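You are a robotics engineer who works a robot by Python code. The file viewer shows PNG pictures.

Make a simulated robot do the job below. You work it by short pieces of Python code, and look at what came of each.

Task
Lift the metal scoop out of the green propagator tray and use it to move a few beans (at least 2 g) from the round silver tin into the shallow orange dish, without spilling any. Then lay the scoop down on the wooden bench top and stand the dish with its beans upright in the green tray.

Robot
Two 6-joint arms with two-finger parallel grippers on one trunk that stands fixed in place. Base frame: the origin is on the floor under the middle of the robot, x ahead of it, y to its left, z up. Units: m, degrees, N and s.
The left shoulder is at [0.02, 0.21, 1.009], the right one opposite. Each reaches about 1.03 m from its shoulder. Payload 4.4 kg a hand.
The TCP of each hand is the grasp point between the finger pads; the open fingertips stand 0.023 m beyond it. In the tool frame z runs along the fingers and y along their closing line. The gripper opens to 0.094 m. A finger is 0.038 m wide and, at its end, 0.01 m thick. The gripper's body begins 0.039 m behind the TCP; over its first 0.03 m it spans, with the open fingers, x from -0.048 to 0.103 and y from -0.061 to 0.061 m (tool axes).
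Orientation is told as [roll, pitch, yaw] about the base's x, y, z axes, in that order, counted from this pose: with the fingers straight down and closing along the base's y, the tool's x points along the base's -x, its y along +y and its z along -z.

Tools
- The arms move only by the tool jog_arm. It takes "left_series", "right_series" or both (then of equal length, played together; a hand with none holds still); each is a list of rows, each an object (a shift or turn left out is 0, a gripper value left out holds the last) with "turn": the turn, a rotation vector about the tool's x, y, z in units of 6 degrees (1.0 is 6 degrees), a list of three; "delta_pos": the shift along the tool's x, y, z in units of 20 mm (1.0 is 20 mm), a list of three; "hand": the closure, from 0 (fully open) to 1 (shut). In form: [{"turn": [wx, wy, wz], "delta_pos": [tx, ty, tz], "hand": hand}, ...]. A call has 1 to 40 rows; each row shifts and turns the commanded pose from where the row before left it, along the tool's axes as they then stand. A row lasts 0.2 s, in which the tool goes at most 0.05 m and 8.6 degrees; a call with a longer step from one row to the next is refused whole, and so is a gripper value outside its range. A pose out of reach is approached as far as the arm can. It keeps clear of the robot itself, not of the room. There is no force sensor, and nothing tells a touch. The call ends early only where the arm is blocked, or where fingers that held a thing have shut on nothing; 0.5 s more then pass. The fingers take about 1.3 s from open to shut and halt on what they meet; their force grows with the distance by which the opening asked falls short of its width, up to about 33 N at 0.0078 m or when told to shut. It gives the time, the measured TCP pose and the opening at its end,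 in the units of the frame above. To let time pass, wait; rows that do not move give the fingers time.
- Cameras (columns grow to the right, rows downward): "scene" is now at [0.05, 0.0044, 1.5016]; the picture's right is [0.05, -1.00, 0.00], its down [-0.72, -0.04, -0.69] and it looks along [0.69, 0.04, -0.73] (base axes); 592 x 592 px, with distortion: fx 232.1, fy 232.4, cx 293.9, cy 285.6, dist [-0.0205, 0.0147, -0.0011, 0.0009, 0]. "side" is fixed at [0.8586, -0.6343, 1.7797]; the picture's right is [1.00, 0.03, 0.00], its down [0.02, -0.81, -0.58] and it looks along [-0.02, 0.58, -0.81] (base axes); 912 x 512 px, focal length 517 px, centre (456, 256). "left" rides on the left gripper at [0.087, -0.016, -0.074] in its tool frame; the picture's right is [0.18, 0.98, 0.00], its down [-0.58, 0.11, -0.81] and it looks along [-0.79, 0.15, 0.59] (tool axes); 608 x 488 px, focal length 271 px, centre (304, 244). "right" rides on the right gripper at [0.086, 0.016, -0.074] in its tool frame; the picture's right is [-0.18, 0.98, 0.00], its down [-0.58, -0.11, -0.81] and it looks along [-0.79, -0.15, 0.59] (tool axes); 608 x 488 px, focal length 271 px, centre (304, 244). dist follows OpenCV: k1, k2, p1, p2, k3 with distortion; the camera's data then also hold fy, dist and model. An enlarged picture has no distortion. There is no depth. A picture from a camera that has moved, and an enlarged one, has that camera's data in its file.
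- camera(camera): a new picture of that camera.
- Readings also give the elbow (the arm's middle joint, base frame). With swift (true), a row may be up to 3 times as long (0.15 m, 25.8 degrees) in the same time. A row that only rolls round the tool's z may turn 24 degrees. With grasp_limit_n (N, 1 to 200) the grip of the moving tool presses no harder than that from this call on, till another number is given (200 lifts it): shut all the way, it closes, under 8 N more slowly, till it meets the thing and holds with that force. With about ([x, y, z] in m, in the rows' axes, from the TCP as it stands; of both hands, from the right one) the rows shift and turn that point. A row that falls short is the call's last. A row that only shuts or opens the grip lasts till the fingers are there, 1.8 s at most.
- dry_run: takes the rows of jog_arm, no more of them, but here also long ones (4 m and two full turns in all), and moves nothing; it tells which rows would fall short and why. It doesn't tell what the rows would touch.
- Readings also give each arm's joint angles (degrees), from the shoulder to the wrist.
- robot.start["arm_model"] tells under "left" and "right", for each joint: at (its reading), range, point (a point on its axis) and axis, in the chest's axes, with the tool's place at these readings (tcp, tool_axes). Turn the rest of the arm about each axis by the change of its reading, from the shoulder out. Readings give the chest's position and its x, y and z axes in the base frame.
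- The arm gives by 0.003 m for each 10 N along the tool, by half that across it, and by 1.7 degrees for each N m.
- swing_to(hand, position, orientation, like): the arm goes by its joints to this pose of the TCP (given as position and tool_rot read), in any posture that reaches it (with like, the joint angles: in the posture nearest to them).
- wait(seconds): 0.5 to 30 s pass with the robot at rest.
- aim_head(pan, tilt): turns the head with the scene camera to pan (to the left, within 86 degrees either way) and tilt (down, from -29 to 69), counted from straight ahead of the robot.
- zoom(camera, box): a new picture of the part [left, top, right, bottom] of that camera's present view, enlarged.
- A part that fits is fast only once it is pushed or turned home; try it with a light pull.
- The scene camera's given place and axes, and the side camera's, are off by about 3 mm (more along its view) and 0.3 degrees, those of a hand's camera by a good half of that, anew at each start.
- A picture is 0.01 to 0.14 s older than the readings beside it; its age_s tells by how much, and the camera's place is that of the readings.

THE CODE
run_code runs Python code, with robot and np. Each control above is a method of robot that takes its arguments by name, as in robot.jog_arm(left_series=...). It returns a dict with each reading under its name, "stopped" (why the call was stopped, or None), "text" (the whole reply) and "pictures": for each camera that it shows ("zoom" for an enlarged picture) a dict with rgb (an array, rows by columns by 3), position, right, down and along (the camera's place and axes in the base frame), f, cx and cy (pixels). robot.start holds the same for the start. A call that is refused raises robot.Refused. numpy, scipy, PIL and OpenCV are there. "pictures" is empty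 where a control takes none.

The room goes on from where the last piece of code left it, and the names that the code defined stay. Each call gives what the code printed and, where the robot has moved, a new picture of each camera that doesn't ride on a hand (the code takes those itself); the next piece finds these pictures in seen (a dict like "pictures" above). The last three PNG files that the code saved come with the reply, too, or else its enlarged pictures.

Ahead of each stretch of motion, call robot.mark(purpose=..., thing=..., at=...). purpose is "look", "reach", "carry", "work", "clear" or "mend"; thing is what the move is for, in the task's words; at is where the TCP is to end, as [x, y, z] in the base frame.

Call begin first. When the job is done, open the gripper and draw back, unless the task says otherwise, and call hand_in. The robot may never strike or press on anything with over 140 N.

Request:
begin()

```text
The code runs in /workdir/runs/start0.
t: 0.0
left_position: [0.6001, 0.2379, 1.082]
left_tool_rot: [-0.1, 0.1, 0.0]
left_grip_width: 0.0941
left_joint angles: [-12.3, 25.4, 0.0, 100.3, -22.6, 60.7, 24.5]
left_elbow: [0.2542, 0.303, 1.4064]
right_position: [0.6131, -0.2753, 1.1199]
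right_tool_rot: [0.0, 0.0, 0.0]
right_grip_width: 0.0941
right_joint angles: [-9.9, 24.7, 0.0, 93.3, -21.5, 67.2, 19.2]
right_elbow: [0.2467, -0.311, 1.4049]
chest position: [0.0002, 0.0008, 1.0093]
chest axes: [[1.0, 0.0, 0.0], [0.0, 1.0, 0.0], [0.0, 0.0, 1.0]]
head pan, tilt: [3.1, 46.5]
at 0 s; pictures: scene, side
```

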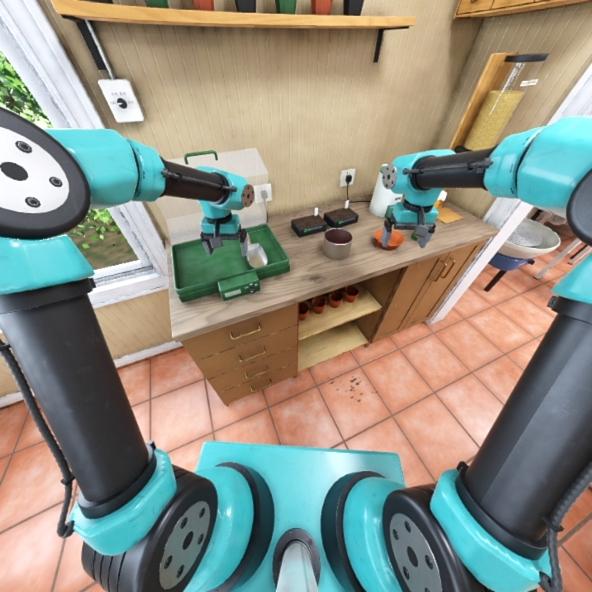

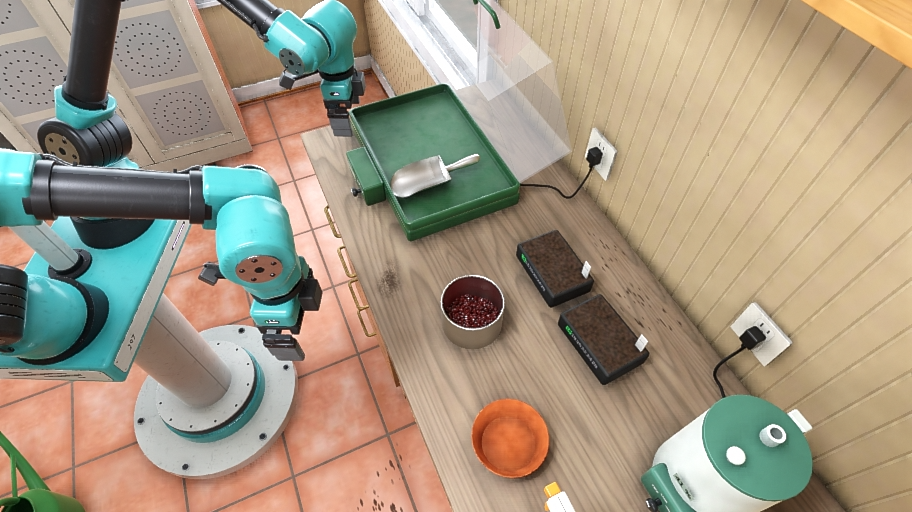

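```python
import pprint
from PIL import Image
print(robot.start.keys())
pprint.pprint(robot.start['arm_model'])
for k,v in robot.start['pictures'].items():
    print(k,{a:b for a,b in v.items() if a!='rgb'})
z1=robot.zoom(camera='side',box=[340,70,540,250])
z2=robot.zoom(camera='side',box=[420,255,530,365])
z3=robot.zoom(camera='side',box=[455,385,565,495])
for z in (z1,z2,z3): print(z['text'],{a:b for a,b in z['pictures']['zoom'].items() if a!='rgb'}, z['pictures']['zoom']['rgb'].shape)
```

```text
dict_keys(['stopped', 'text', 't', 'left_position', 'left_tool_rot', 'left_grip_width', 'left_joint angles', 'left_elbow', 'right_position', 'right_tool_rot', 'right_grip_width', 'right_joint angles', 'right_elbow', 'chest position', 'chest axes', 'head pan, tilt', 'pictures', 'arm_model'])
{'left': {'at': [-12.28, 25.4, 0.0, 100.31, -22.55, 60.7, 24.51],
          'axis': [[0.0, 0.3429, 0.9394],
                   [0.2126, 0.9179, -0.3351],
                   [0.0, 0.0, 0.0],
                   [0.2126, 0.9179, -0.3351],
                   [-0.7935, 0.3623, 0.4891],
                   [0.4151, 0.9098, -0.0006],
                   [-0.0001, 0.0007, 1.0]],
          'point': [[0.02, 0.1484, -0.1677],
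                    [0.02, 0.2096, 0.0],
                    [0.0788, 0.2411, 0.1234],
                    [0.2522, 0.301, 0.3976],
                    [0.3696, 0.2647, 0.3727],
                    [0.5988, 0.2377, 0.2494],
                    [0.5988, 0.2376, 0.1794]],
          'range': [[-129.0, 129.0],
                    [-84.0, 118.0],
                    [0.0, 0.0],
                    [2.0, 147.0],
                    [-164.0, 164.0],
                    [-115.0, 115.0],
                    [-172.0, 172.0]],
          'slides': [False, False, False, False, False, False, False],
          'tcp': [0.5988, 0.2375, 0.0724],
          'tool_axes': [[-1.0, 0.0003, -0.0001],
                        [0.0003, 1.0, -0.0007],
                        [0.0001, -0.0007, -1.0]]},
 'right': {'at': [-9.88, 24.66, 0.0, 93.27, -21.5, 67.18, 19.19],
           'axis': [[0.0, 0.3429, -0.9394],
                    [-0.1716, 0.9254, 0.3378],
                    [0.0, 0.0, 0.0],
                    [-0.1716, 0.9254, 0.3378],
                    [0.8704, 0.3031, -0.388],
                    [-0.3288, 0.9444, 0.0],
                    [0.0, 0.0, -1.0]],
           'point': [[0.02, -0.1484, -0.1677],
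                     [0.02, -0.2096, 0.0],
                     [0.0777, -0.2439, 0.1232],
                     [0.2489, -0.312, 0.3968],
                     [0.371, -0.2854, 0.386],
                     [0.6135, -0.2758, 0.2883],
                     [0.6135, -0.2758, 0.2183]],
           'range': [[-129.0, 129.0],
                     [-84.0, 118.0],
                     [0.0, 0.0],
                     [2.0, 147.0],
                     [-164.0, 164.0],
                     [-115.0, 115.0],
                     [-172.0, 172.0]],
           'slides': [False, False, False, False, False, False, False],
           'tcp': [0.6135, -0.2758, 0.1113],
           'tool_axes': [[-1.0, -0.0001, 0.0],
                         [-0.0001, 1.0, 0.0],
                         [0.0, 0.0, -1.0]]}}
scene {'position': array([0.05  , 0.0044, 1.5016]), 'right': array([ 0.0547, -0.9985,  0.    ]), 'down': array([-0.7244, -0.0397, -0.6883]), 'along': array([ 0.6872,  0.0376, -0.7255]), 'f': 232.1, 'cx': 293.9, 'cy': 285.6, 'fy': 232.4, 'dist': array([-0.0205,  0.0147, -0.0011,  0.0009,  0.    ]), 'model': 'radial', 'age_s': 0.021}
right {'position': array([ 0.5264, -0.2598,  1.1954]), 'right': array([ 0.1841,  0.9829, -0.0015]), 'down': array([ 0.5812, -0.1077,  0.8066]), 'along': array([ 0.7926, -0.1493, -0.5911]), 'f': 270.9, 'cx': 304.0, 'cy': 244.0, 'age_s': 0.026}
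left {'position': array([0.5136, 0.2213, 1.1555]), 'right': array([-0.1826,  0.9832,  0.0011]), 'down': array([0.5837, 0.1076, 0.8048]), 'along': array([ 0.7911,  0.1476, -0.5935]), 'f': 270.9, 'cx': 304.0, 'cy': 244.0, 'age_s': 0.033}
side {'position': array([ 0.8586, -0.6343,  1.7797]), 'right': array([0.9995, 0.0306, 0.    ]), 'down': array([ 0.0248, -0.8117, -0.5835]), 'along': array([-0.0178,  0.5832, -0.8121]), 'f': 516.8, 'cx': 456.0, 'cy': 256.0, 'age_s': 0.028}
2.84 times; it has an f, cx and cy of its own {'position': array([ 0.8586, -0.6343,  1.7797]), 'right': array([0.9995, 0.0306, 0.    ]), 'down': array([ 0.0248, -0.8117, -0.5835]), 'along': array([-0.0178,  0.5832, -0.8121]), 'f': 1470.1, 'cx': 501.5, 'cy': 529.1, 'age_s': 0.028} (512, 912, 3)
4.65 times; it has an f, cx and cy of its own {'position': array([ 0.8586, -0.6343,  1.7797]), 'right': array([0.9995, 0.0306, 0.    ]), 'down': array([ 0.0248, -0.8117, -0.5835]), 'along': array([-0.0178,  0.5832, -0.8121]), 'f': 2405.6, 'cx': 367.6, 'cy': 4.7, 'age_s': 0.028} (512, 912, 3)
4.65 times; it has an f, cx and cy of its own {'position': array([ 0.8586, -0.6343,  1.7797]), 'right': array([0.9995, 0.0306, 0.    ]), 'down': array([ 0.0248, -0.8117, -0.5835]), 'along': array([-0.0178,  0.5832, -0.8121]), 'f': 2405.6, 'cx': 204.7, 'cy': -600.4, 'age_s': 0.028} (512, 912, 3)
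at 0 s; pictures: 002_zoom.png, 003_zoom.png, 004_zoom.png
```

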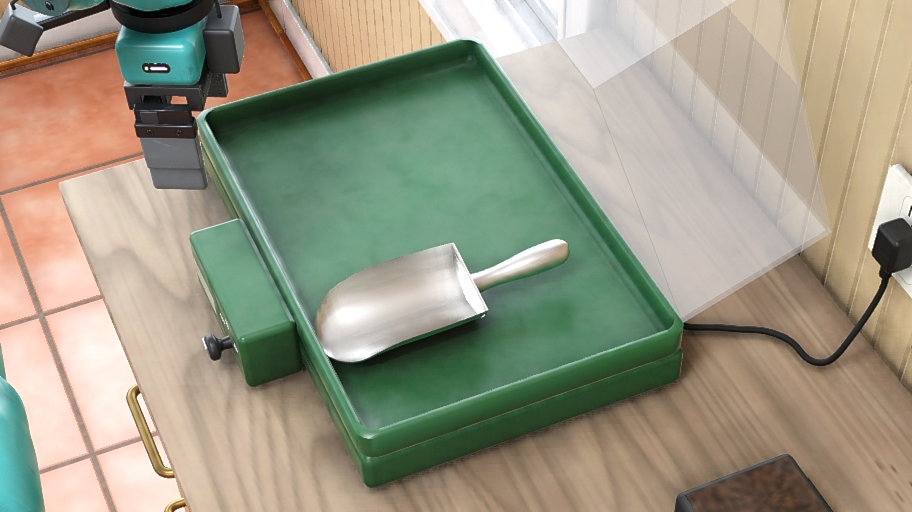

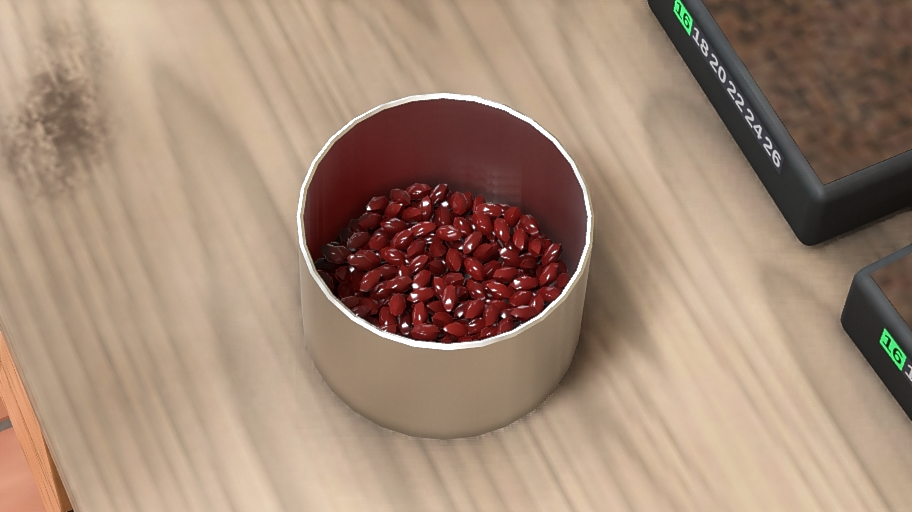

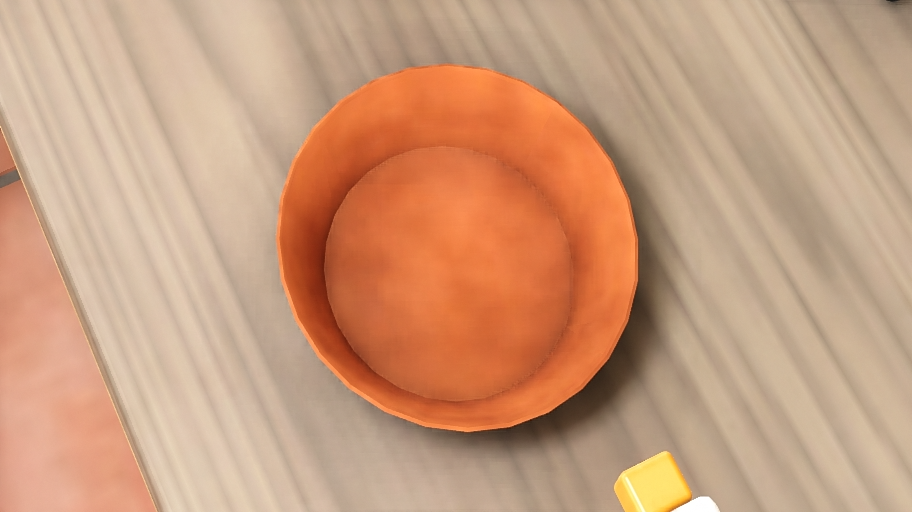

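```python
P={}
P['s_tray']=z1['pictures']['zoom'];P['s_tin']=z2['pictures']['zoom'];P['s_dish']=z3['pictures']['zoom']
def save(p,name):
    Image.fromarray(p['rgb']).save(name+'.png')
P['l0']=robot.camera(camera='left')['pictures']['left']
P['r0']=robot.camera(camera='right')['pictures']['right']
P['h_all']=robot.zoom(camera='scene',box=[150,130,450,380])['pictures']['zoom']
for k in ('l0','r0','h_all'): save(P[k],k)
```

```text
at 0 s; pictures: l0.png, r0.png, h_all.png
```

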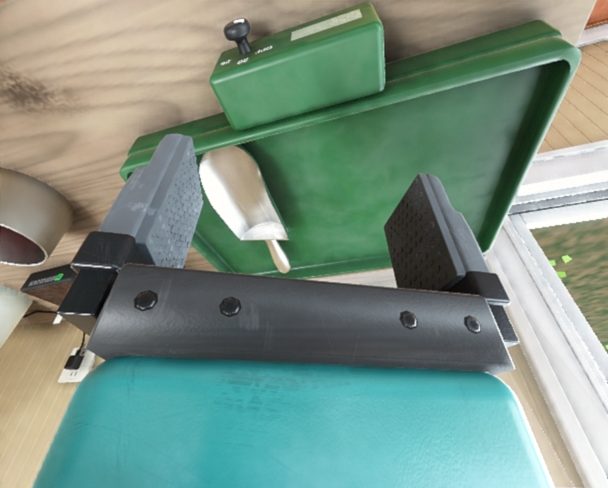

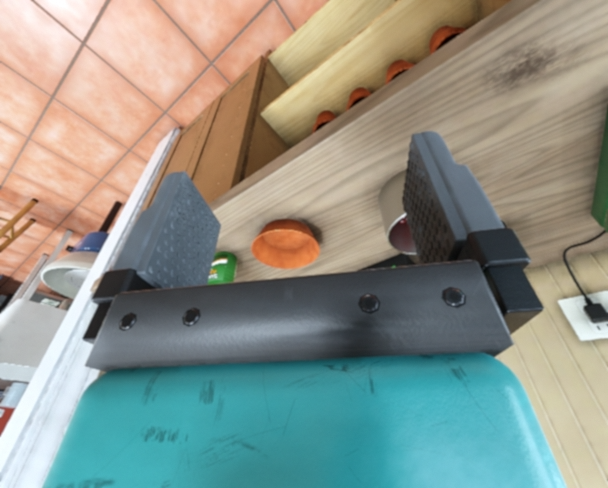

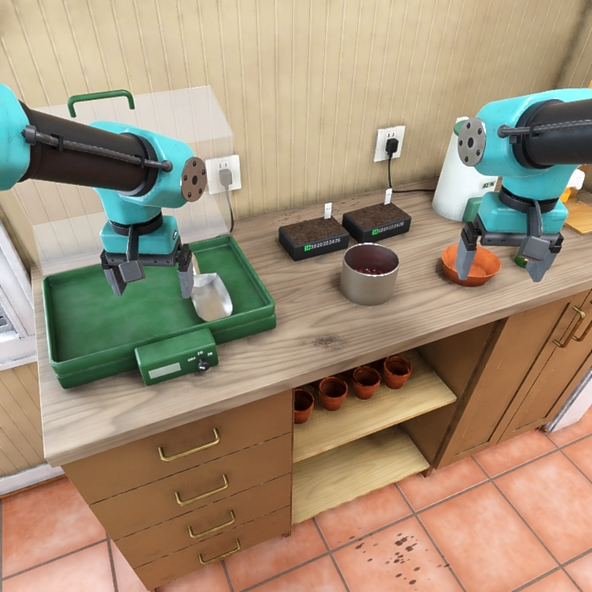

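```python
def Z(cam,box,name):
    p=robot.zoom(camera=cam,box=box)['pictures']['zoom']; P[name]=p; save(p,name); return p
Z('side',[382,130,492,215],'s_sc')
Z('left',[180,135,320,285],'l_sc')
Z('scene',[220,215,290,285],'h_sc');
```

```text
at 0 s; pictures: s_sc.png, l_sc.png, h_sc.png
```

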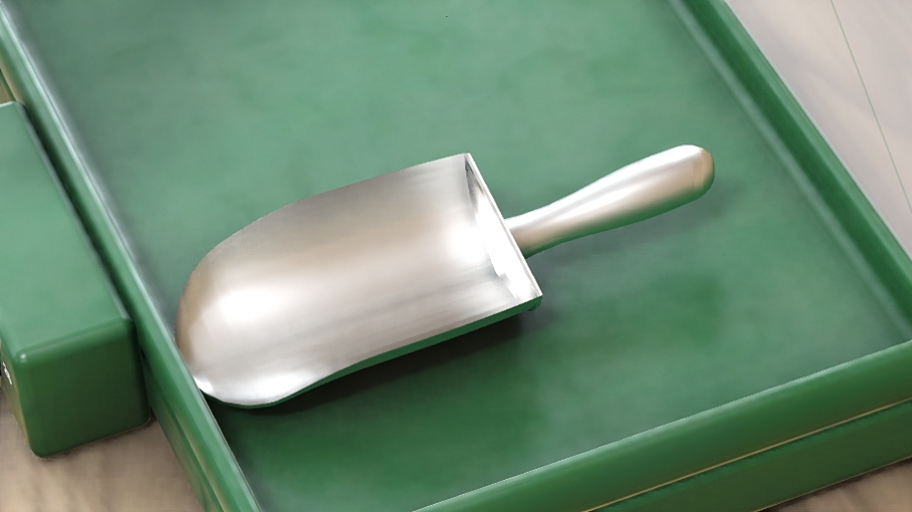

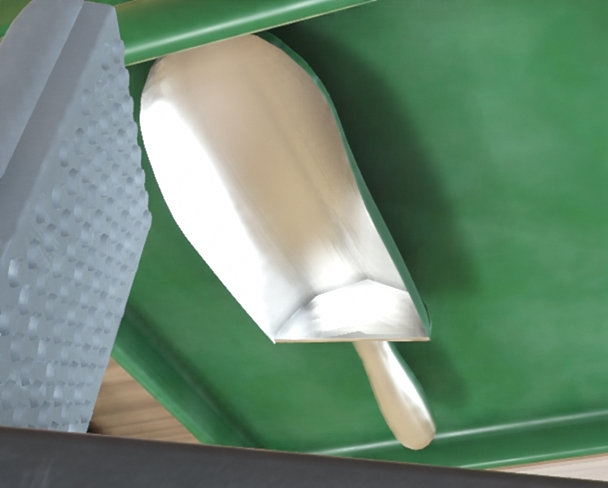

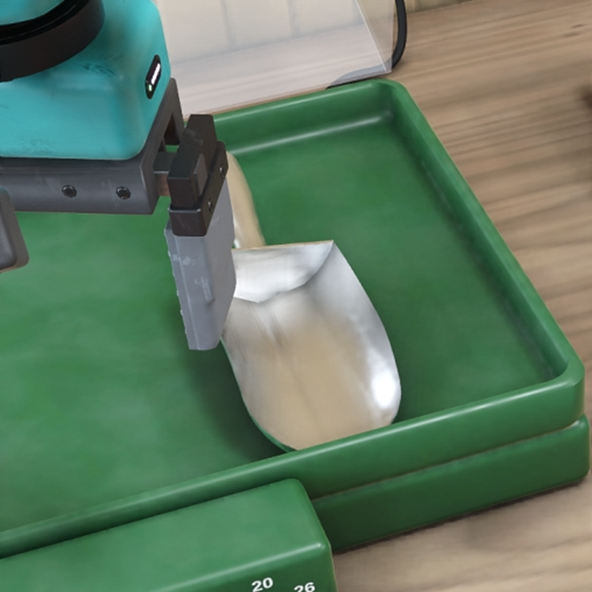

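```python
np.set_printoptions(precision=4,suppress=True,linewidth=150)
def ray(p,u,v):
    if isinstance(p,str): p=P[p]
    x=(u-p['cx'])/p['f']; y=(v-p['cy'])/p.get('fy',p['f'])
    if 'dist' in p and p['dist'] is not None:
        import cv2
        K=np.array([[p['f'],0,p['cx']],[0,p['fy'],p['cy']],[0,0,1]])
        x,y=cv2.undistortPoints(np.array([[[u,v]]],float),K,np.array(p['dist']))[0,0]
    d=np.array(p['along'])+x*np.array(p['right'])+y*np.array(p['down'])
    return np.array(p['position']),d/np.linalg.norm(d)
def proj(p,X):
    if isinstance(p,str): p=P[p]
    d=np.asarray(X)-np.array(p['position'])
    z=d@np.array(p['along'])
    return np.stack([p['cx']+p['f']*(d@np.array(p['right']))/z,p['cy']+p.get('fy',p['f'])*(d@np.array(p['down']))/z],-1)
def tri(*obs):
    A=np.zeros((3,3));b=np.zeros(3);rs=[ray(*o) for o in obs]
    for o,d in rs:
        M=np.eye(3)-np.outer(d,d);A+=M;b+=M@o
    X=np.linalg.solve(A,b)
    return X,np.array([np.linalg.norm(np.cross(X-o,d)) for o,d in rs])
def onz(p,u,v,z):
    o,d=ray(p,u,v); return o+d*(z-o[2])/d[2]
print('back corner R',tri(('s_sc',542,294),('l_sc',275,343),('h_sc',333,240)))
print('back corner L',tri(('s_sc',469,153),('l_sc',430,340)))
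print('handle end c',tri(('s_sc',692,169),('l_sc',417,432)))
print('handle root',tri(('s_sc',515,238),('l_sc',371,341)))
print('tray near right top',tri(('s_tray',366,440),('h_sc',578,375)))
print('tray far right top',tri(('s_tray',680,326),('h_sc',392,80)))
print('tray near right bottom',tri(('s_tray',370,487),('h_sc',586,478)))
print('bench corner',tri(('s_tray',60,182),('h_all',44,457)))
print('knot',tri(('s_tin',62,122),('h_all',325,342),('r0',525,67)))
Z('scene',[310,212,370,272],'h_tin')
Z('scene',[360,205,430,275],'h_dish')
Z('right',[200,195,340,295],'r_dish');
```

```text
back corner R (array([0.8226, 0.1901, 0.9299]), array([0.0007, 0.0007, 0.001 ]))
back corner L (array([0.7924, 0.2532, 0.942 ]), array([0.0002, 0.0002]))
handle end c (array([0.8787, 0.2583, 0.932 ]), array([0.0004, 0.0004]))
handle root (array([0.8127, 0.2282, 0.9267]), array([0.0037, 0.0037]))
tray near right top (array([0.7359, 0.0624, 0.9219]), array([0.0013, 0.0013]))
tray far right top (array([0.9754, 0.1819, 0.925 ]), array([0.0005, 0.0005]))
tray near right bottom (array([0.7337, 0.0611, 0.8619]), array([0.001, 0.001]))
bench corner (array([0.415 , 0.4138, 0.856 ]), array([0.0004, 0.0004]))
knot (array([ 0.6997, -0.0413,  0.8572]), array([0.0014, 0.002 , 0.0029]))
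at 0 s; pictures: h_tin.png, h_dish.png, r_dish.png
```

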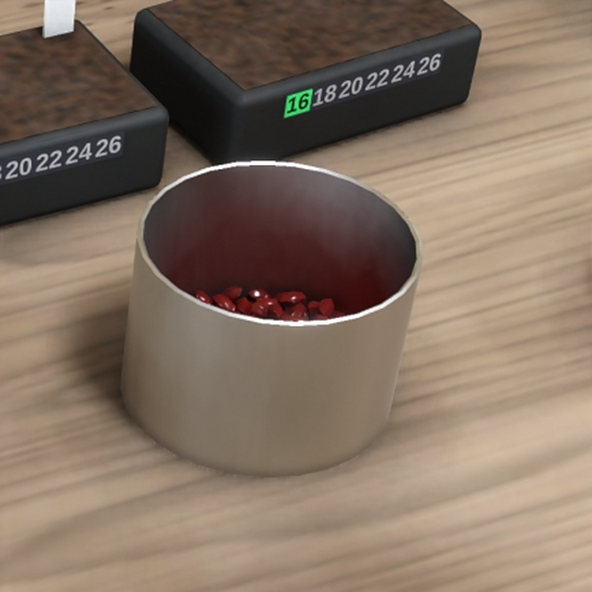

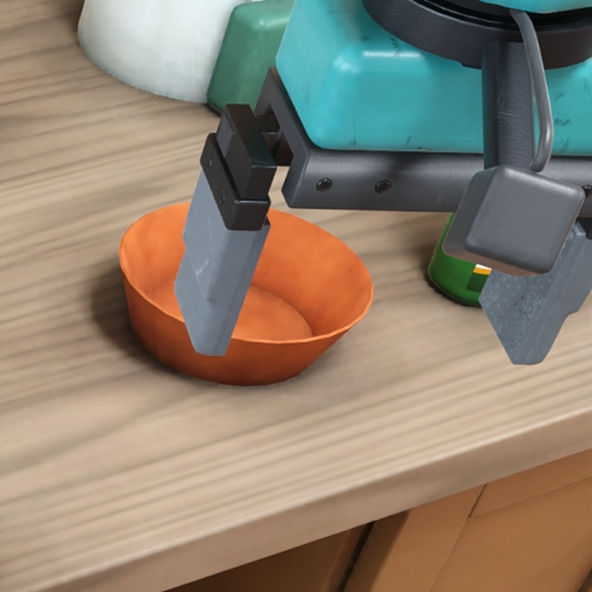

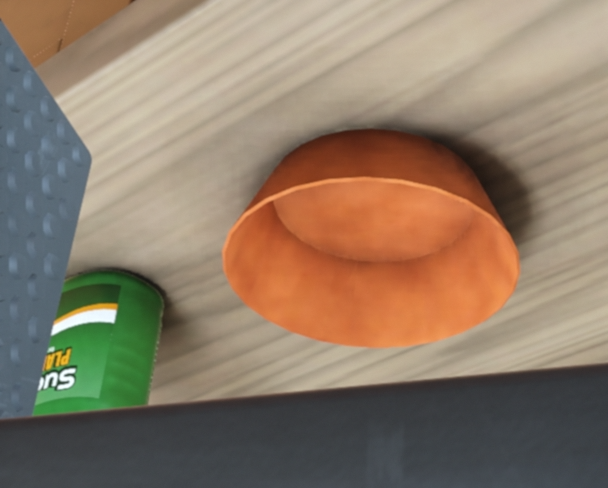

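```python
from scipy.optimize import least_squares
def fitcirc(obs,x0,fixz=None):
    def res(x):
        z=x[2] if fixz is None else fixz
        r=[]
        for p,pts in obs:
            for u,v in pts:
                X=onz(p,u,v,z); r.append(np.hypot(*(X[:2]-x[:2]))-x[3])
        return np.array(r)
    s=least_squares(res,x0); return s.x,np.abs(s.fun).max()
tinrim=[('s_tin',[(298,217),(445,93),(593,217),(446,349),(340,128),(550,130),(345,314),(548,313)]),('h_tin',[(136,236),(260,160),(423,255),(295,325),(190,302),(370,312),(350,180),(180,178)])]
print('tin rim',fitcirc(tinrim,[.85,-.15,.94,.06]))
print('tin bottom',fitcirc([('s_tin',[(445,439),(350,403),(540,402),(400,432),(490,431)]),('h_tin',[(122,395),(270,477),(380,440),(180,457),(330,470)])],[.85,-.15,.86,.06]))
dishrim=[('s_dish',[(277,240),(450,64),(638,255),(470,432),(330,112),(585,125),(335,375),(590,380)]),('h_dish',[(119,255),(374,290),(280,343),(160,208),(330,234),(160,309)]),('r_dish',[(222,258),(365,177),(521,268),(380,348),(270,320),(480,323)])]
print('dish rim',fitcirc(dishrim,[.9,-.35,.9,.06]))
print('dish inner bottom',fitcirc([('s_dish',[(325,265),(445,146),(572,275),(455,401)]),('r_dish',[(375,262),(275,207),(474,215),(310,246),(440,249)]),('h_dish',[(312,333),(285,299),(255,286)])],[.9,-.35,.86,.04]))
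print('dish outer bottom',fitcirc([('r_dish',[(370,128),(290,153),(450,151)]),('h_dish',[(240,385),(160,361),(300,374)])],[.9,-.35,.86,.045],fixz=.857))
Z('side',[440,275,508,335],'s_beans')
Z('scene',[322,226,356,250],'h_beans')
Z('side',[440,380,700,512],'s_right');
```

```text
tin rim (array([ 0.8748, -0.1356,  0.9405,  0.0599]), np.float64(0.0011721191615866253))
tin bottom (array([ 0.8745, -0.1362,  0.8599,  0.0594]), np.float64(0.0019102641355091751))
dish rim (array([ 0.9412, -0.3726,  0.9001,  0.0648]), np.float64(0.002599738014009881))
dish inner bottom (array([ 0.9404, -0.3734,  0.8636,  0.0457]), np.float64(0.0022360745852779557))
dish outer bottom (array([ 0.9442, -0.374 ,  0.86  ,  0.0485]), np.float64(0.003529642226046452))
at 0 s; pictures: s_beans.png, h_beans.png, s_right.png
```

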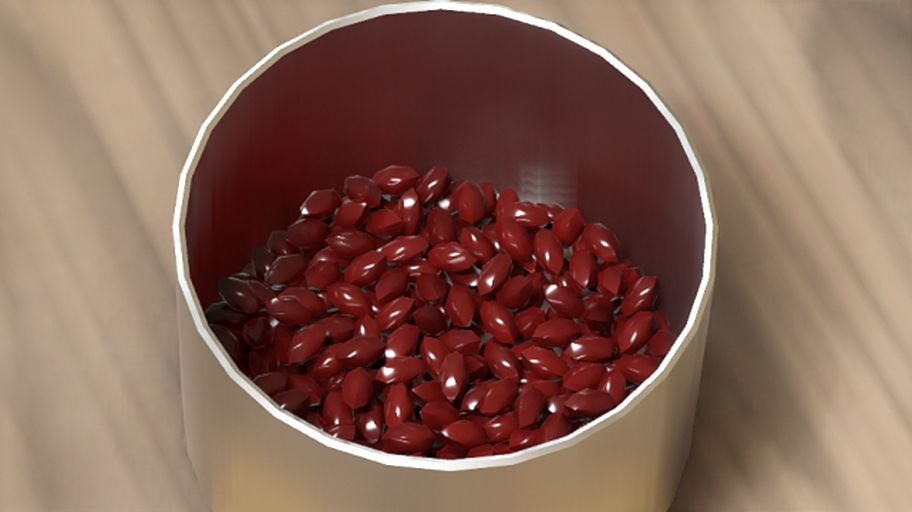

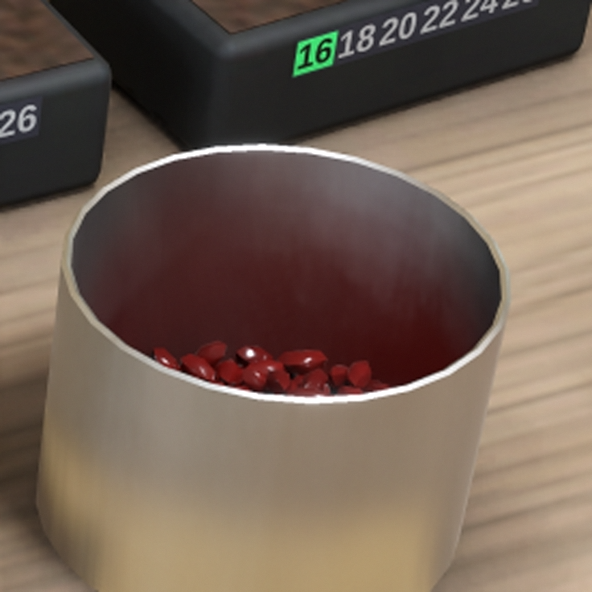

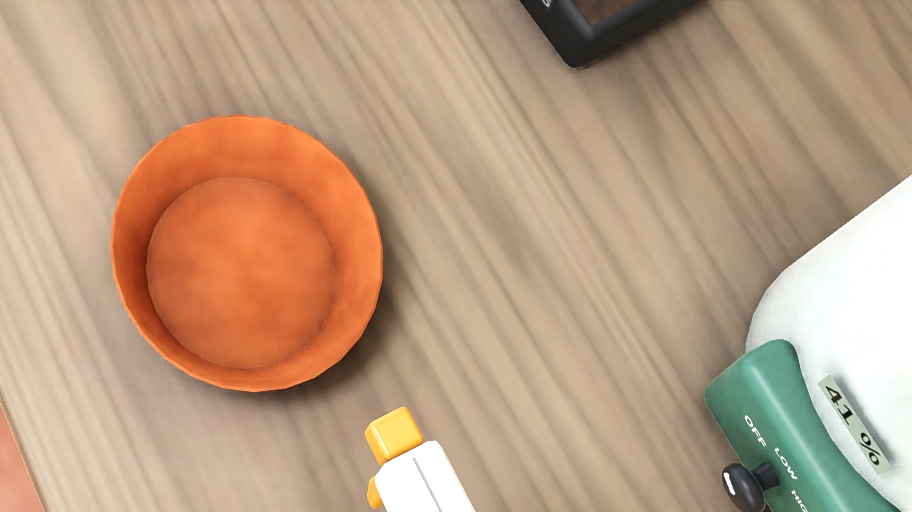

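```python
from scipy.optimize import brentq
TIN=np.array([0.8748,-0.1358]); 
for uv in [(397,180),(320,203),(432,184),(525,214),(568,226),(600,240),(640,293),(238,292),(362,190)]:
    f=lambda z: np.hypot(*(onz('s_beans',*uv,z)[:2]-TIN))-0.053
    try: print(uv,round(brentq(f,.86,.925),4))
    except Exception as e: print(uv,e)
for uv in [(303,358),(253,354),(212,351),(360,372),(165,358)]:
    f=lambda z: np.hypot(*(onz('h_beans',*uv,z)[:2]-TIN))-0.053
    print(uv,round(brentq(f,.86,.925),4))
from scipy.spatial.transform import Rotation as Rot
from scipy.interpolate import CubicSpline
rimobs={'s_sc':{'L':[(469,153),(420,163),(360,181),(300,200),(260,217),(220,243),(195,268),(182,300),(177,330)],'R':[(542,294),(480,318),(400,347),(340,370),(300,391),(260,404),(230,402),(200,390)]},
'l_sc':{'R':[(275,343),(240,303),(200,255),(170,212),(150,165),(140,110),(145,80),(158,58)],'L':[(430,340),(405,288),(380,240),(355,180),(338,125),(320,85),(295,58),(258,35)]},
'h_sc':{'R':[(333,240),(355,275),(378,315),(395,355),(401,390),(397,420)],'L':[(222,340),(238,385),(255,420),(280,442),(298,450)]}}
def dense(pts,n=300):
    pts=np.array(pts,float); s=np.r_[0,np.cumsum(np.linalg.norm(np.diff(pts,axis=0),axis=1))]
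    return CubicSpline(s,pts)(np.linspace(0,s[-1],n))
cR=np.array([0.8226,0.1901,0.9299]);cL=np.array([0.7924,0.2532,0.942]);O=(cR+cL)/2
b=(cL-cR);print(np.linalg.norm(b));b/=np.linalg.norm(b)
a=np.cross([0,0,1],b);a/=np.linalg.norm(a);c=np.cross(b,a);print(O,a,b,c)
for side in 'LR':
    dl=dense(rimobs['l_sc'][side])
    for uv in rimobs['s_sc'][side]:
        rs=[tri(('s_sc',*uv),('l_sc',*q)) for q in dl]
        i=np.argmin([r[1][0] for r in rs]);X=rs[i][0]
        print(side,uv,i,X,rs[i][1][0].round(4),np.array([(X-O)@a,(X-O)@b,(X-O)@c]))
Z('side',[385,160,425,200],'s_sc1')
Z('side',[428,143,488,190],'s_sc2')
Z('left',[228,210,300,280],'l_sc2');
```

```text
(397, 180) 0.8736
(320, 203) 0.8743
(432, 184) 0.8706
(525, 214) 0.8647
(568, 226) 0.8692
(600, 240) 0.8737
(640, 293) 0.8723
(238, 292) 0.8673
(362, 190) 0.8725
(303, 358) 0.8762
(253, 354) 0.8748
(212, 351) 0.8757
(360, 372) 0.8782
(165, 358) 0.8757
0.07099337997306508
[0.8075 0.2216 0.9359] [-0.902  -0.4317  0.    ] [-0.4254  0.8888  0.1704] [ 0.0736 -0.1537  0.9854]
L (469, 153) 0 [0.7924 0.2532 0.942 ] 0.0002 [ 0.      0.0355 -0.    ]
L (420, 163) 25 [0.774  0.2458 0.9434] 0.0 [0.0197 0.037  0.0012]
L (360, 181) 64 [0.7518 0.2352 0.9436] 0.0001 [0.0444 0.0371 0.0014]
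L (300, 200) 109 [0.7296 0.2247 0.9431] 0.0 [0.069  0.037  0.0009]
L (260, 217) 146 [0.7147 0.2179 0.9403] 0.0001 [ 0.0853  0.0369 -0.0019]
L (220, 243) 193 [0.6996 0.211  0.9332] 0.0 [ 0.102   0.0359 -0.009 ]
L (195, 268) 231 [0.6901 0.2042 0.9264] 0.0 [ 0.1135  0.0328 -0.0154]
L (182, 300) 267 [0.6855 0.1941 0.9193] 0.0001 [ 0.122   0.0246 -0.0211]
L (177, 330) 299 [0.6841 0.1835 0.914 ] 0.0 [ 0.1278  0.0148 -0.0248]
R (542, 294) 0 [0.8225 0.1908 0.9298] 0.0004 [-0.0002 -0.0349 -0.0002]
R (480, 318) 43 [0.8    0.1782 0.9298] 0.0001 [ 0.0255 -0.0365  0.0001]
R (400, 347) 107 [0.7709 0.1625 0.9296] 0.0001 [ 0.0586 -0.038   0.0002]
R (340, 370) 160 [0.7493 0.1524 0.9276] 0.0001 [ 0.0824 -0.0382 -0.0019]
R (300, 391) 204 [0.7344 0.1468 0.9217] 0.0 [ 0.0982 -0.0379 -0.0079]
R (260, 404) 246 [0.7194 0.1447 0.9164] 0.0001 [ 0.1127 -0.0342 -0.0139]
R (230, 402) 275 [0.7077 0.1471 0.9144] 0.0 [ 0.1222 -0.0275 -0.0171]
R (200, 390) 299 [0.6965 0.1523 0.9155] 0.0006 [ 0.13   -0.0179 -0.0177]
at 0 s; pictures: s_sc1.png, s_sc2.png, l_sc2.png
```

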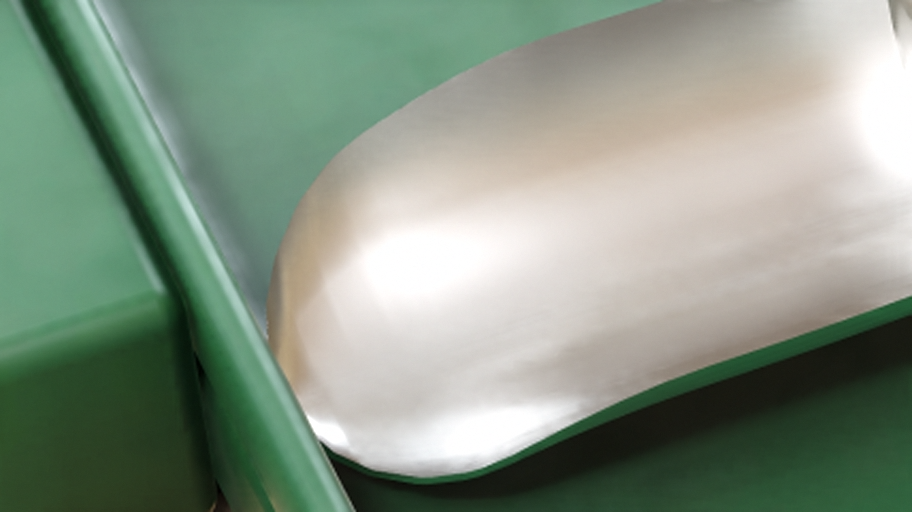

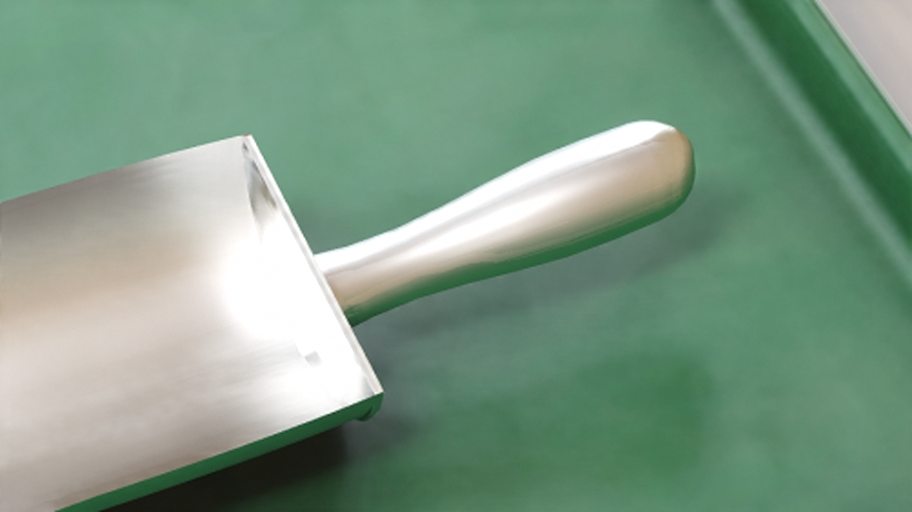

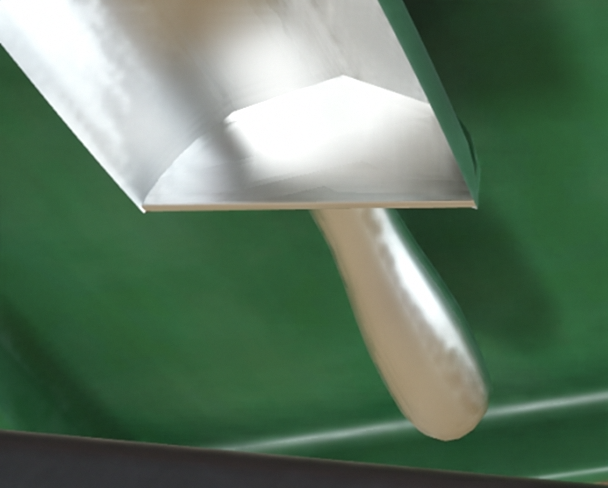

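```python
def onplane(p,u,v,X0,n):
    o,d=ray(p,u,v); return o+d*((X0-o)@n)/(d@n)
def loc(X): return np.array([(X-O)@a,(X-O)@b,(X-O)@c])
for uv in [(343,75),(232,113),(430,104),(180,152),(150,195)]: print('backplate',uv,loc(onplane('l_sc2',*uv,O+a*0.002,a)))
for uv in [(262,302),(305,283),(325,260)]: print('backplate h',uv,loc(onplane('h_sc',*uv,O+a*0.002,a)))
print(loc(tri(('l_sc2',343,75),('h_sc',262,302))[0]),tri(('l_sc2',343,75),('h_sc',262,302)))
hs={'s_sc2':[(314,255),(350,246),(390,232),(440,206),(500,174),(560,147),(620,126),(675,211),(620,234),(560,256),(500,275),(440,292),(390,308),(352,325)],
'l_sc2':[(311,210),(330,245),(348,290),(365,340),(390,395),(398,210),(425,255),(455,305),(478,355)]}
def hres(x,show=False):
    p0=O+b*x[0]+c*x[1]; p1=O-a*0.08+b*x[2]+c*x[3]; e=(p1-p0)/np.linalg.norm(p1-p0)
    out=[]
    for k,pts in hs.items():
        for uv in pts:
            o,d=ray(k,*uv); n=np.cross(e,d); n/=np.linalg.norm(n); dist=abs((o-p0)@n)
            t=np.linalg.lstsq(np.c_[e,-d],o-p0,rcond=None)[0][0]
            r=np.interp(t,[0,.02,.04,.06,.08],x[4:9])
            if show: print(k,uv,round(t,4),round(dist,4),round(r,4))
            out.append(dist-r)
    return out
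s=least_squares(hres,[0,-.01,0,-.005,.007,.007,.009,.01,.01]);print(s.x);hres(s.x,True)
H0=O+b*s.x[0]+c*s.x[1];H1=O-a*0.08+b*s.x[2]+c*s.x[3];print(H0,H1)
print('end',loc(onz('s_sc2',694,155,H1[2])))
for n,uv in dict(nl=(200,115),fl=(472,40),fr=(680,326),nr=(366,440)).items(): print(n,onz('s_tray',*uv,0.923))
print('floor far right corner',tri(('s_tray',660,338),('h_sc',385,118)))
print('floor far left corner',tri(('s_tray',467,59),('h_all',53,293)))
print('lid',tri(('s_tray',830,232),('h_all',232,135)))
Z('side',[430,0,600,200],'s_lid');Z('scene',[140,130,300,300],'h_lid');Z('scene',[390,160,480,270],'h_bot');
```

```text
backplate (343, 75) [ 0.002   0.0008 -0.032 ]
backplate (232, 113) [ 0.002  -0.0215 -0.0233]
backplate (430, 104) [ 0.002   0.0215 -0.0236]
backplate (180, 152) [ 0.002  -0.0303 -0.0137]
backplate (150, 195) [ 0.002  -0.0336 -0.0031]
backplate h (262, 302) [ 0.002  -0.0018 -0.0312]
backplate h (305, 283) [ 0.002  -0.023  -0.0224]
backplate h (325, 260) [ 0.002  -0.0325 -0.0099]
[-0.0055 -0.0038 -0.0375] (array([0.8113, 0.2264, 0.8983]), array([0.0008, 0.0008]))
[ 0.0011 -0.0146  0.0011 -0.0049  0.0086  0.0074  0.0093  0.011   0.0105]
s_sc2 (314, 255) 0.0043 0.0086 0.0084
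s_sc2 (350, 246) 0.0122 0.0076 0.0079
s_sc2 (390, 232) 0.0214 0.0073 0.0075
s_sc2 (440, 206) 0.0335 0.0086 0.0087
s_sc2 (500, 174) 0.0482 0.0103 0.01
s_sc2 (560, 147) 0.0625 0.011 0.011
s_sc2 (620, 126) 0.0764 0.0105 0.0106
s_sc2 (675, 211) 0.0812 0.0105 0.0105
s_sc2 (620, 234) 0.0681 0.0108 0.0108
s_sc2 (560, 256) 0.0541 0.0105 0.0105
s_sc2 (500, 275) 0.0404 0.0096 0.0094
s_sc2 (440, 292) 0.0269 0.0083 0.0081
s_sc2 (390, 308) 0.0155 0.0076 0.0077
s_sc2 (352, 325) 0.0065 0.008 0.0082
l_sc2 (311, 210) 0.0121 0.0081 0.0079
l_sc2 (330, 245) 0.0228 0.0078 0.0077
l_sc2 (348, 290) 0.0364 0.0087 0.009
l_sc2 (365, 340) 0.0519 0.0102 0.0103
l_sc2 (390, 395) 0.0708 0.0108 0.0107
l_sc2 (398, 210) 0.0221 0.0077 0.0076
l_sc2 (425, 255) 0.0368 0.009 0.009
l_sc2 (455, 305) 0.054 0.0105 0.0105
l_sc2 (478, 355) 0.0715 0.0106 0.0107
[0.806  0.2248 0.9218] [0.8788 0.2579 0.9313]
end [-0.089   0.0007 -0.0048]
nl [0.5547 0.4311 0.923 ]
fl [0.7947 0.5477 0.923 ]
fr [0.9759 0.1844 0.923 ]
nr [0.7357 0.0601 0.923 ]
floor far right corner (array([0.9613, 0.1845, 0.9092]), array([0.0005, 0.0005]))
floor far left corner (array([0.7879, 0.5436, 0.8956]), array([0.0074, 0.0074]))
lid (array([1.069 , 0.1562, 1.0914]), array([0.0294, 0.0294]))
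at 0 s; pictures: s_lid.png, h_lid.png, h_bot.png
```

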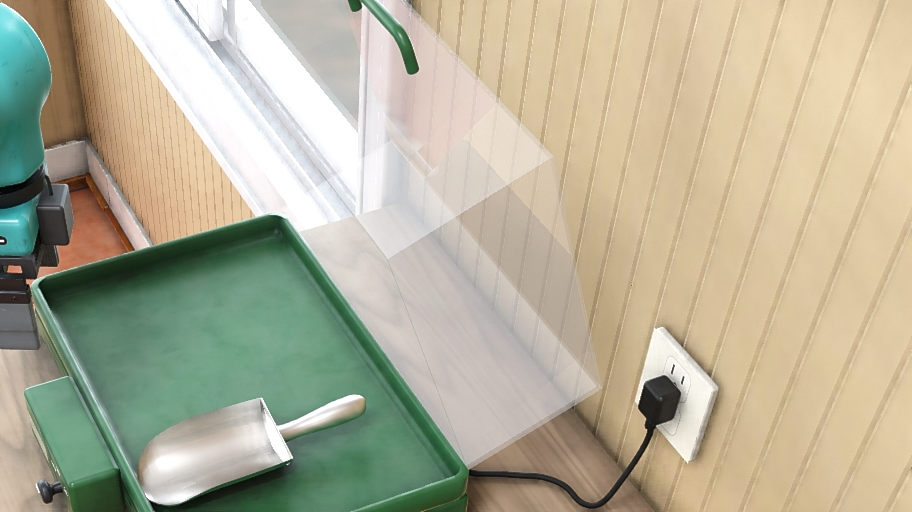

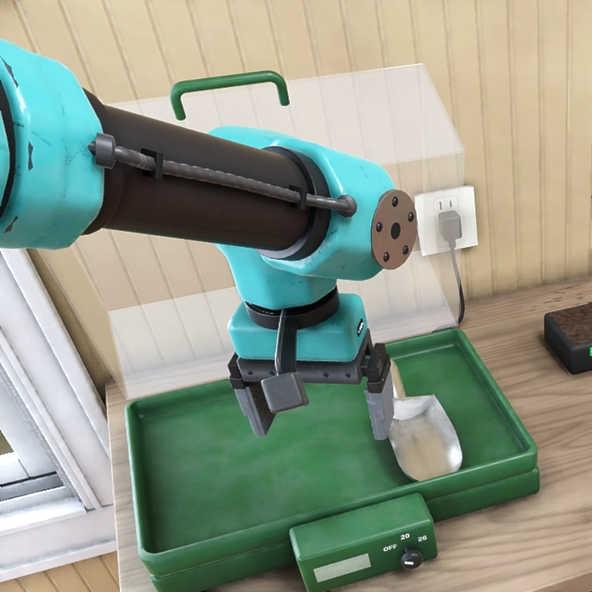

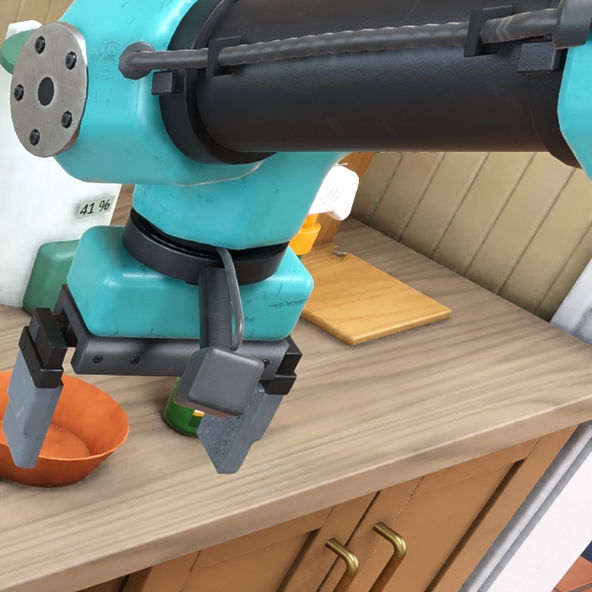

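```python
import time,cv2
AM=robot.start['arm_model'];CH=np.array([0,0,1.009])
JI=[0,1,3,4,5,6]
def rotm(ax,deg): 
    ax=np.asarray(ax,float);ax=ax/np.linalg.norm(ax);t=np.radians(deg)
    K=np.array([[0,-ax[2],ax[1]],[ax[2],0,-ax[0]],[-ax[1],ax[0],0]])
    return np.eye(3)+np.sin(t)*K+(1-np.cos(t))*K@K
def mk(R,p):
    T=np.eye(4);T[:3,:3]=R;T[:3,3]=p;return T
def ap(T,X): return np.asarray(X)@T[:3,:3].T+T[:3,3]
inv=np.linalg.inv
def fk(h,q,full=False):
    m=AM[h];T=np.eye(4);pts={};axs={}
    for j in JI:
        p=np.array(m['point'][j])+CH
        pts[j]=ap(T,p);axs[j]=T[:3,:3]@np.array(m['axis'][j])
        R=rotm(m['axis'][j],q[j]-m['at'][j]);T=T@mk(R,p-R@p)
    E=T@mk(Rot.from_matrix(np.array(m['tool_axes']).T).as_matrix(),np.array(m['tcp'])+CH)
    return (E,pts,axs) if full else E
def ik(h,T,q0):
    q=np.array(q0,float);rg=np.array(AM[h]['range'])
    for it in range(60):
        E,pts,axs=fk(h,q,True)
        e=np.r_[T[:3,3]-E[:3,3],0.3*Rot.from_matrix(T[:3,:3]@E[:3,:3].T).as_rotvec()]
        if np.linalg.norm(e)<1e-4: break
        J=np.array([np.r_[np.cross(axs[j],E[:3,3]-pts[j]),0.3*axs[j]] for j in JI]).T
        dq=np.degrees(J.T@np.linalg.solve(J@J.T+1e-5*np.eye(6),e)); dq*=min(1,15/np.abs(dq).max())
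        q[JI]+=dq;q=np.clip(q,rg[:,0],rg[:,1])
    return q,np.linalg.norm(e)
R0=np.diag([-1.,1,-1])
def pose(r,h): return mk(Rot.from_euler('xyz',r[h+'_tool_rot'],degrees=True).as_matrix()@R0,r[h+'_position'])
def rpy(T): return Rot.from_matrix(T[:3,:3]@R0.T).as_euler('xyz',degrees=True)
S0=mk(np.c_[a,-b,c],O)
# scoop surface points in its frame
def scoop_pts():
    pts=[];rim=[]
    A=[0,.02,.04,.06,.075,.085,.095,.105,.113,.118,.122,.126,.129,.132,.1335]
    for x in A:
        k=1 if x<=.105 else np.sqrt(1-((x-.105)/.036)**2)
        w=np.interp(x,[0,.02,.08],[.0355,.037,.038])*k;d=.035*k
        cr=np.interp(x,[0,.075,.085,.1,.113,.122,.129,.1335],[0,0,-.002,-.0085,-.0147,-.019,-.0208,-.0214])
        tm=np.arccos(min(1,-cr/d))
        for t in np.linspace(-tm,tm,13): pts.append([x,w*np.sin(t),-d*np.cos(t)])
        rim.append([x,w*np.sin(tm),cr])
    rim=np.array(rim);rim=np.r_[rim,rim[::-1]*[1,-1,1]]
    return np.array(pts),rim
SP,SRIM=scoop_pts()
def hax(t): return np.array([-t,-0.0011,-0.0146+0.0097*t/0.08])
HP=np.array([hax(t)+np.interp(t,[0,.02,.04,.06,.08,.089],[.0086,.0074,.0093,.011,.0105,.005])*np.array([0,np.cos(u),np.sin(u)]) for t in (0,.02,.04,.06,.08,.089) for u in np.linspace(0,2*np.pi,8,endpoint=False)])
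def handboxes(h,w):
    s=1 if h=='left' else -1
    Rc=np.array([[.18*s,.98,0],[-.58,.11*s,-.81],[-.79,.15*s,.59]]).T;Rc=Rot.from_matrix(Rc).as_matrix()
    cc=np.array([.087,-.016*s,-.074])-Rc[:,2]*.0115
    I=np.eye(3)
    B=[(mk(I,[0,0,-.052]),[.022,.061,.013]),(mk(I,[0,0,-.085]),[.034,.05,.022]),(mk(I,[-.038,0,-.08]),[.01,.025,.025]),(mk(Rc,cc),[.021,.021,.0115]),(mk(I,[.065,-.008*s,-.103]),[.03,.016,.01]),(mk(I,[0,0,-.125]),[.042,.042,.02])]
    for sg in (1,-1): B.append((mk(I,[0,sg*(w/2+.007),-.008]),[.019,.007,.031]))
    return B
def boxc(T,e): return ap(T,np.array([[i,j,k] for i in(-1,1) for j in(-1,1) for k in(-1,1)])*e)
ED=[(i,j) for i in range(8) for j in range(i) if bin(i^j).count('1')==1]
def drawhand(img,p,h,T,w,col=(255,255,0)):
    for Tb,e in handboxes(h,w):
        uv=proj(p,boxc(T@Tb,e))
        for i,j in ED: cv2.line(img,tuple(int(round(x)) for x in uv[i]),tuple(int(round(x)) for x in uv[j]),col,1,cv2.LINE_AA)
def drawpts(img,p,X,col=(255,0,0),r=1):
    for u,v in proj(p,X): cv2.circle(img,(int(round(u)),int(round(v))),r,col,-1)
def drawline(img,p,X,col=(255,0,0),closed=True):
    cv2.polylines(img,[np.round(proj(p,X)*16).astype(np.int32)],closed,col,1,cv2.LINE_AA,4)
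st=robot.start
p=robot.zoom(camera='side',box=[170,160,370,380])['pictures']['zoom'];img=p['rgb'].copy();drawhand(img,p,'right',pose(st,'right'),.094)
E,pts,axs=fk('right',st['right_joint angles'],True);drawpts(img,p,[pts[5],pts[5]+axs[5]*.07,pts[5]-axs[5]*.07],r=3);Image.fromarray(img).save('o1.png')
p=P['h_lid'];img=p['rgb'].copy();drawhand(img,p,'left',pose(st,'left'),.094);Image.fromarray(img).save('o2.png')
p=P['s_sc'];img=p['rgb'].copy();drawpts(img,p,ap(S0,np.r_[SP,HP]));drawline(img,p,ap(S0,SRIM),(0,0,255));Image.fromarray(img).save('o3.png')
print('bottle head',tri(('s_right',440,500),('h_bot',330,190)))
print('bottle base',onz('h_dish',465,305,.858),onz('h_dish',429,272,.858),onz('r_dish',110,268,.858),onz('r_dish',164,295,.858))
for n,uv in dict(a=(551,307),b=(593,289),c=(517,255),d=(604,385),e=(559,327),f=(648,360)).items(): print('seedtray',n,onz(st['pictures']['side'],*uv,.858))
print('bench edge',onz(st['pictures']['side'],451,511,.858),onz('s_tin',0,330,.858),onz('s_tray',60,182,.858))
```

```text
bottle head (array([ 0.9813, -0.5226,  1.0839]), array([0.0128, 0.0128]))
bottle base [ 0.9774 -0.5137  0.858 ] [ 1.0084 -0.5029  0.858 ] [ 0.9712 -0.5181  0.858 ] [ 0.9993 -0.5007  0.858 ]
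seedtray a [ 1.0371 -0.0951  0.858 ]
seedtray b [ 1.1285 -0.0489  0.858 ]
seedtray c [0.9724 0.0344 0.858 ]
seedtray d [ 1.1229 -0.2596  0.858 ]
seedtray e [ 1.0495 -0.1408  0.858 ]
seedtray f [ 1.2141 -0.2067  0.858 ]
bench edge [ 0.8458 -0.4815  0.858 ] [ 0.6857 -0.1494  0.858 ] [0.416  0.4122 0.858 ]
at 0 s; pictures: o1.png, o2.png, o3.png
```

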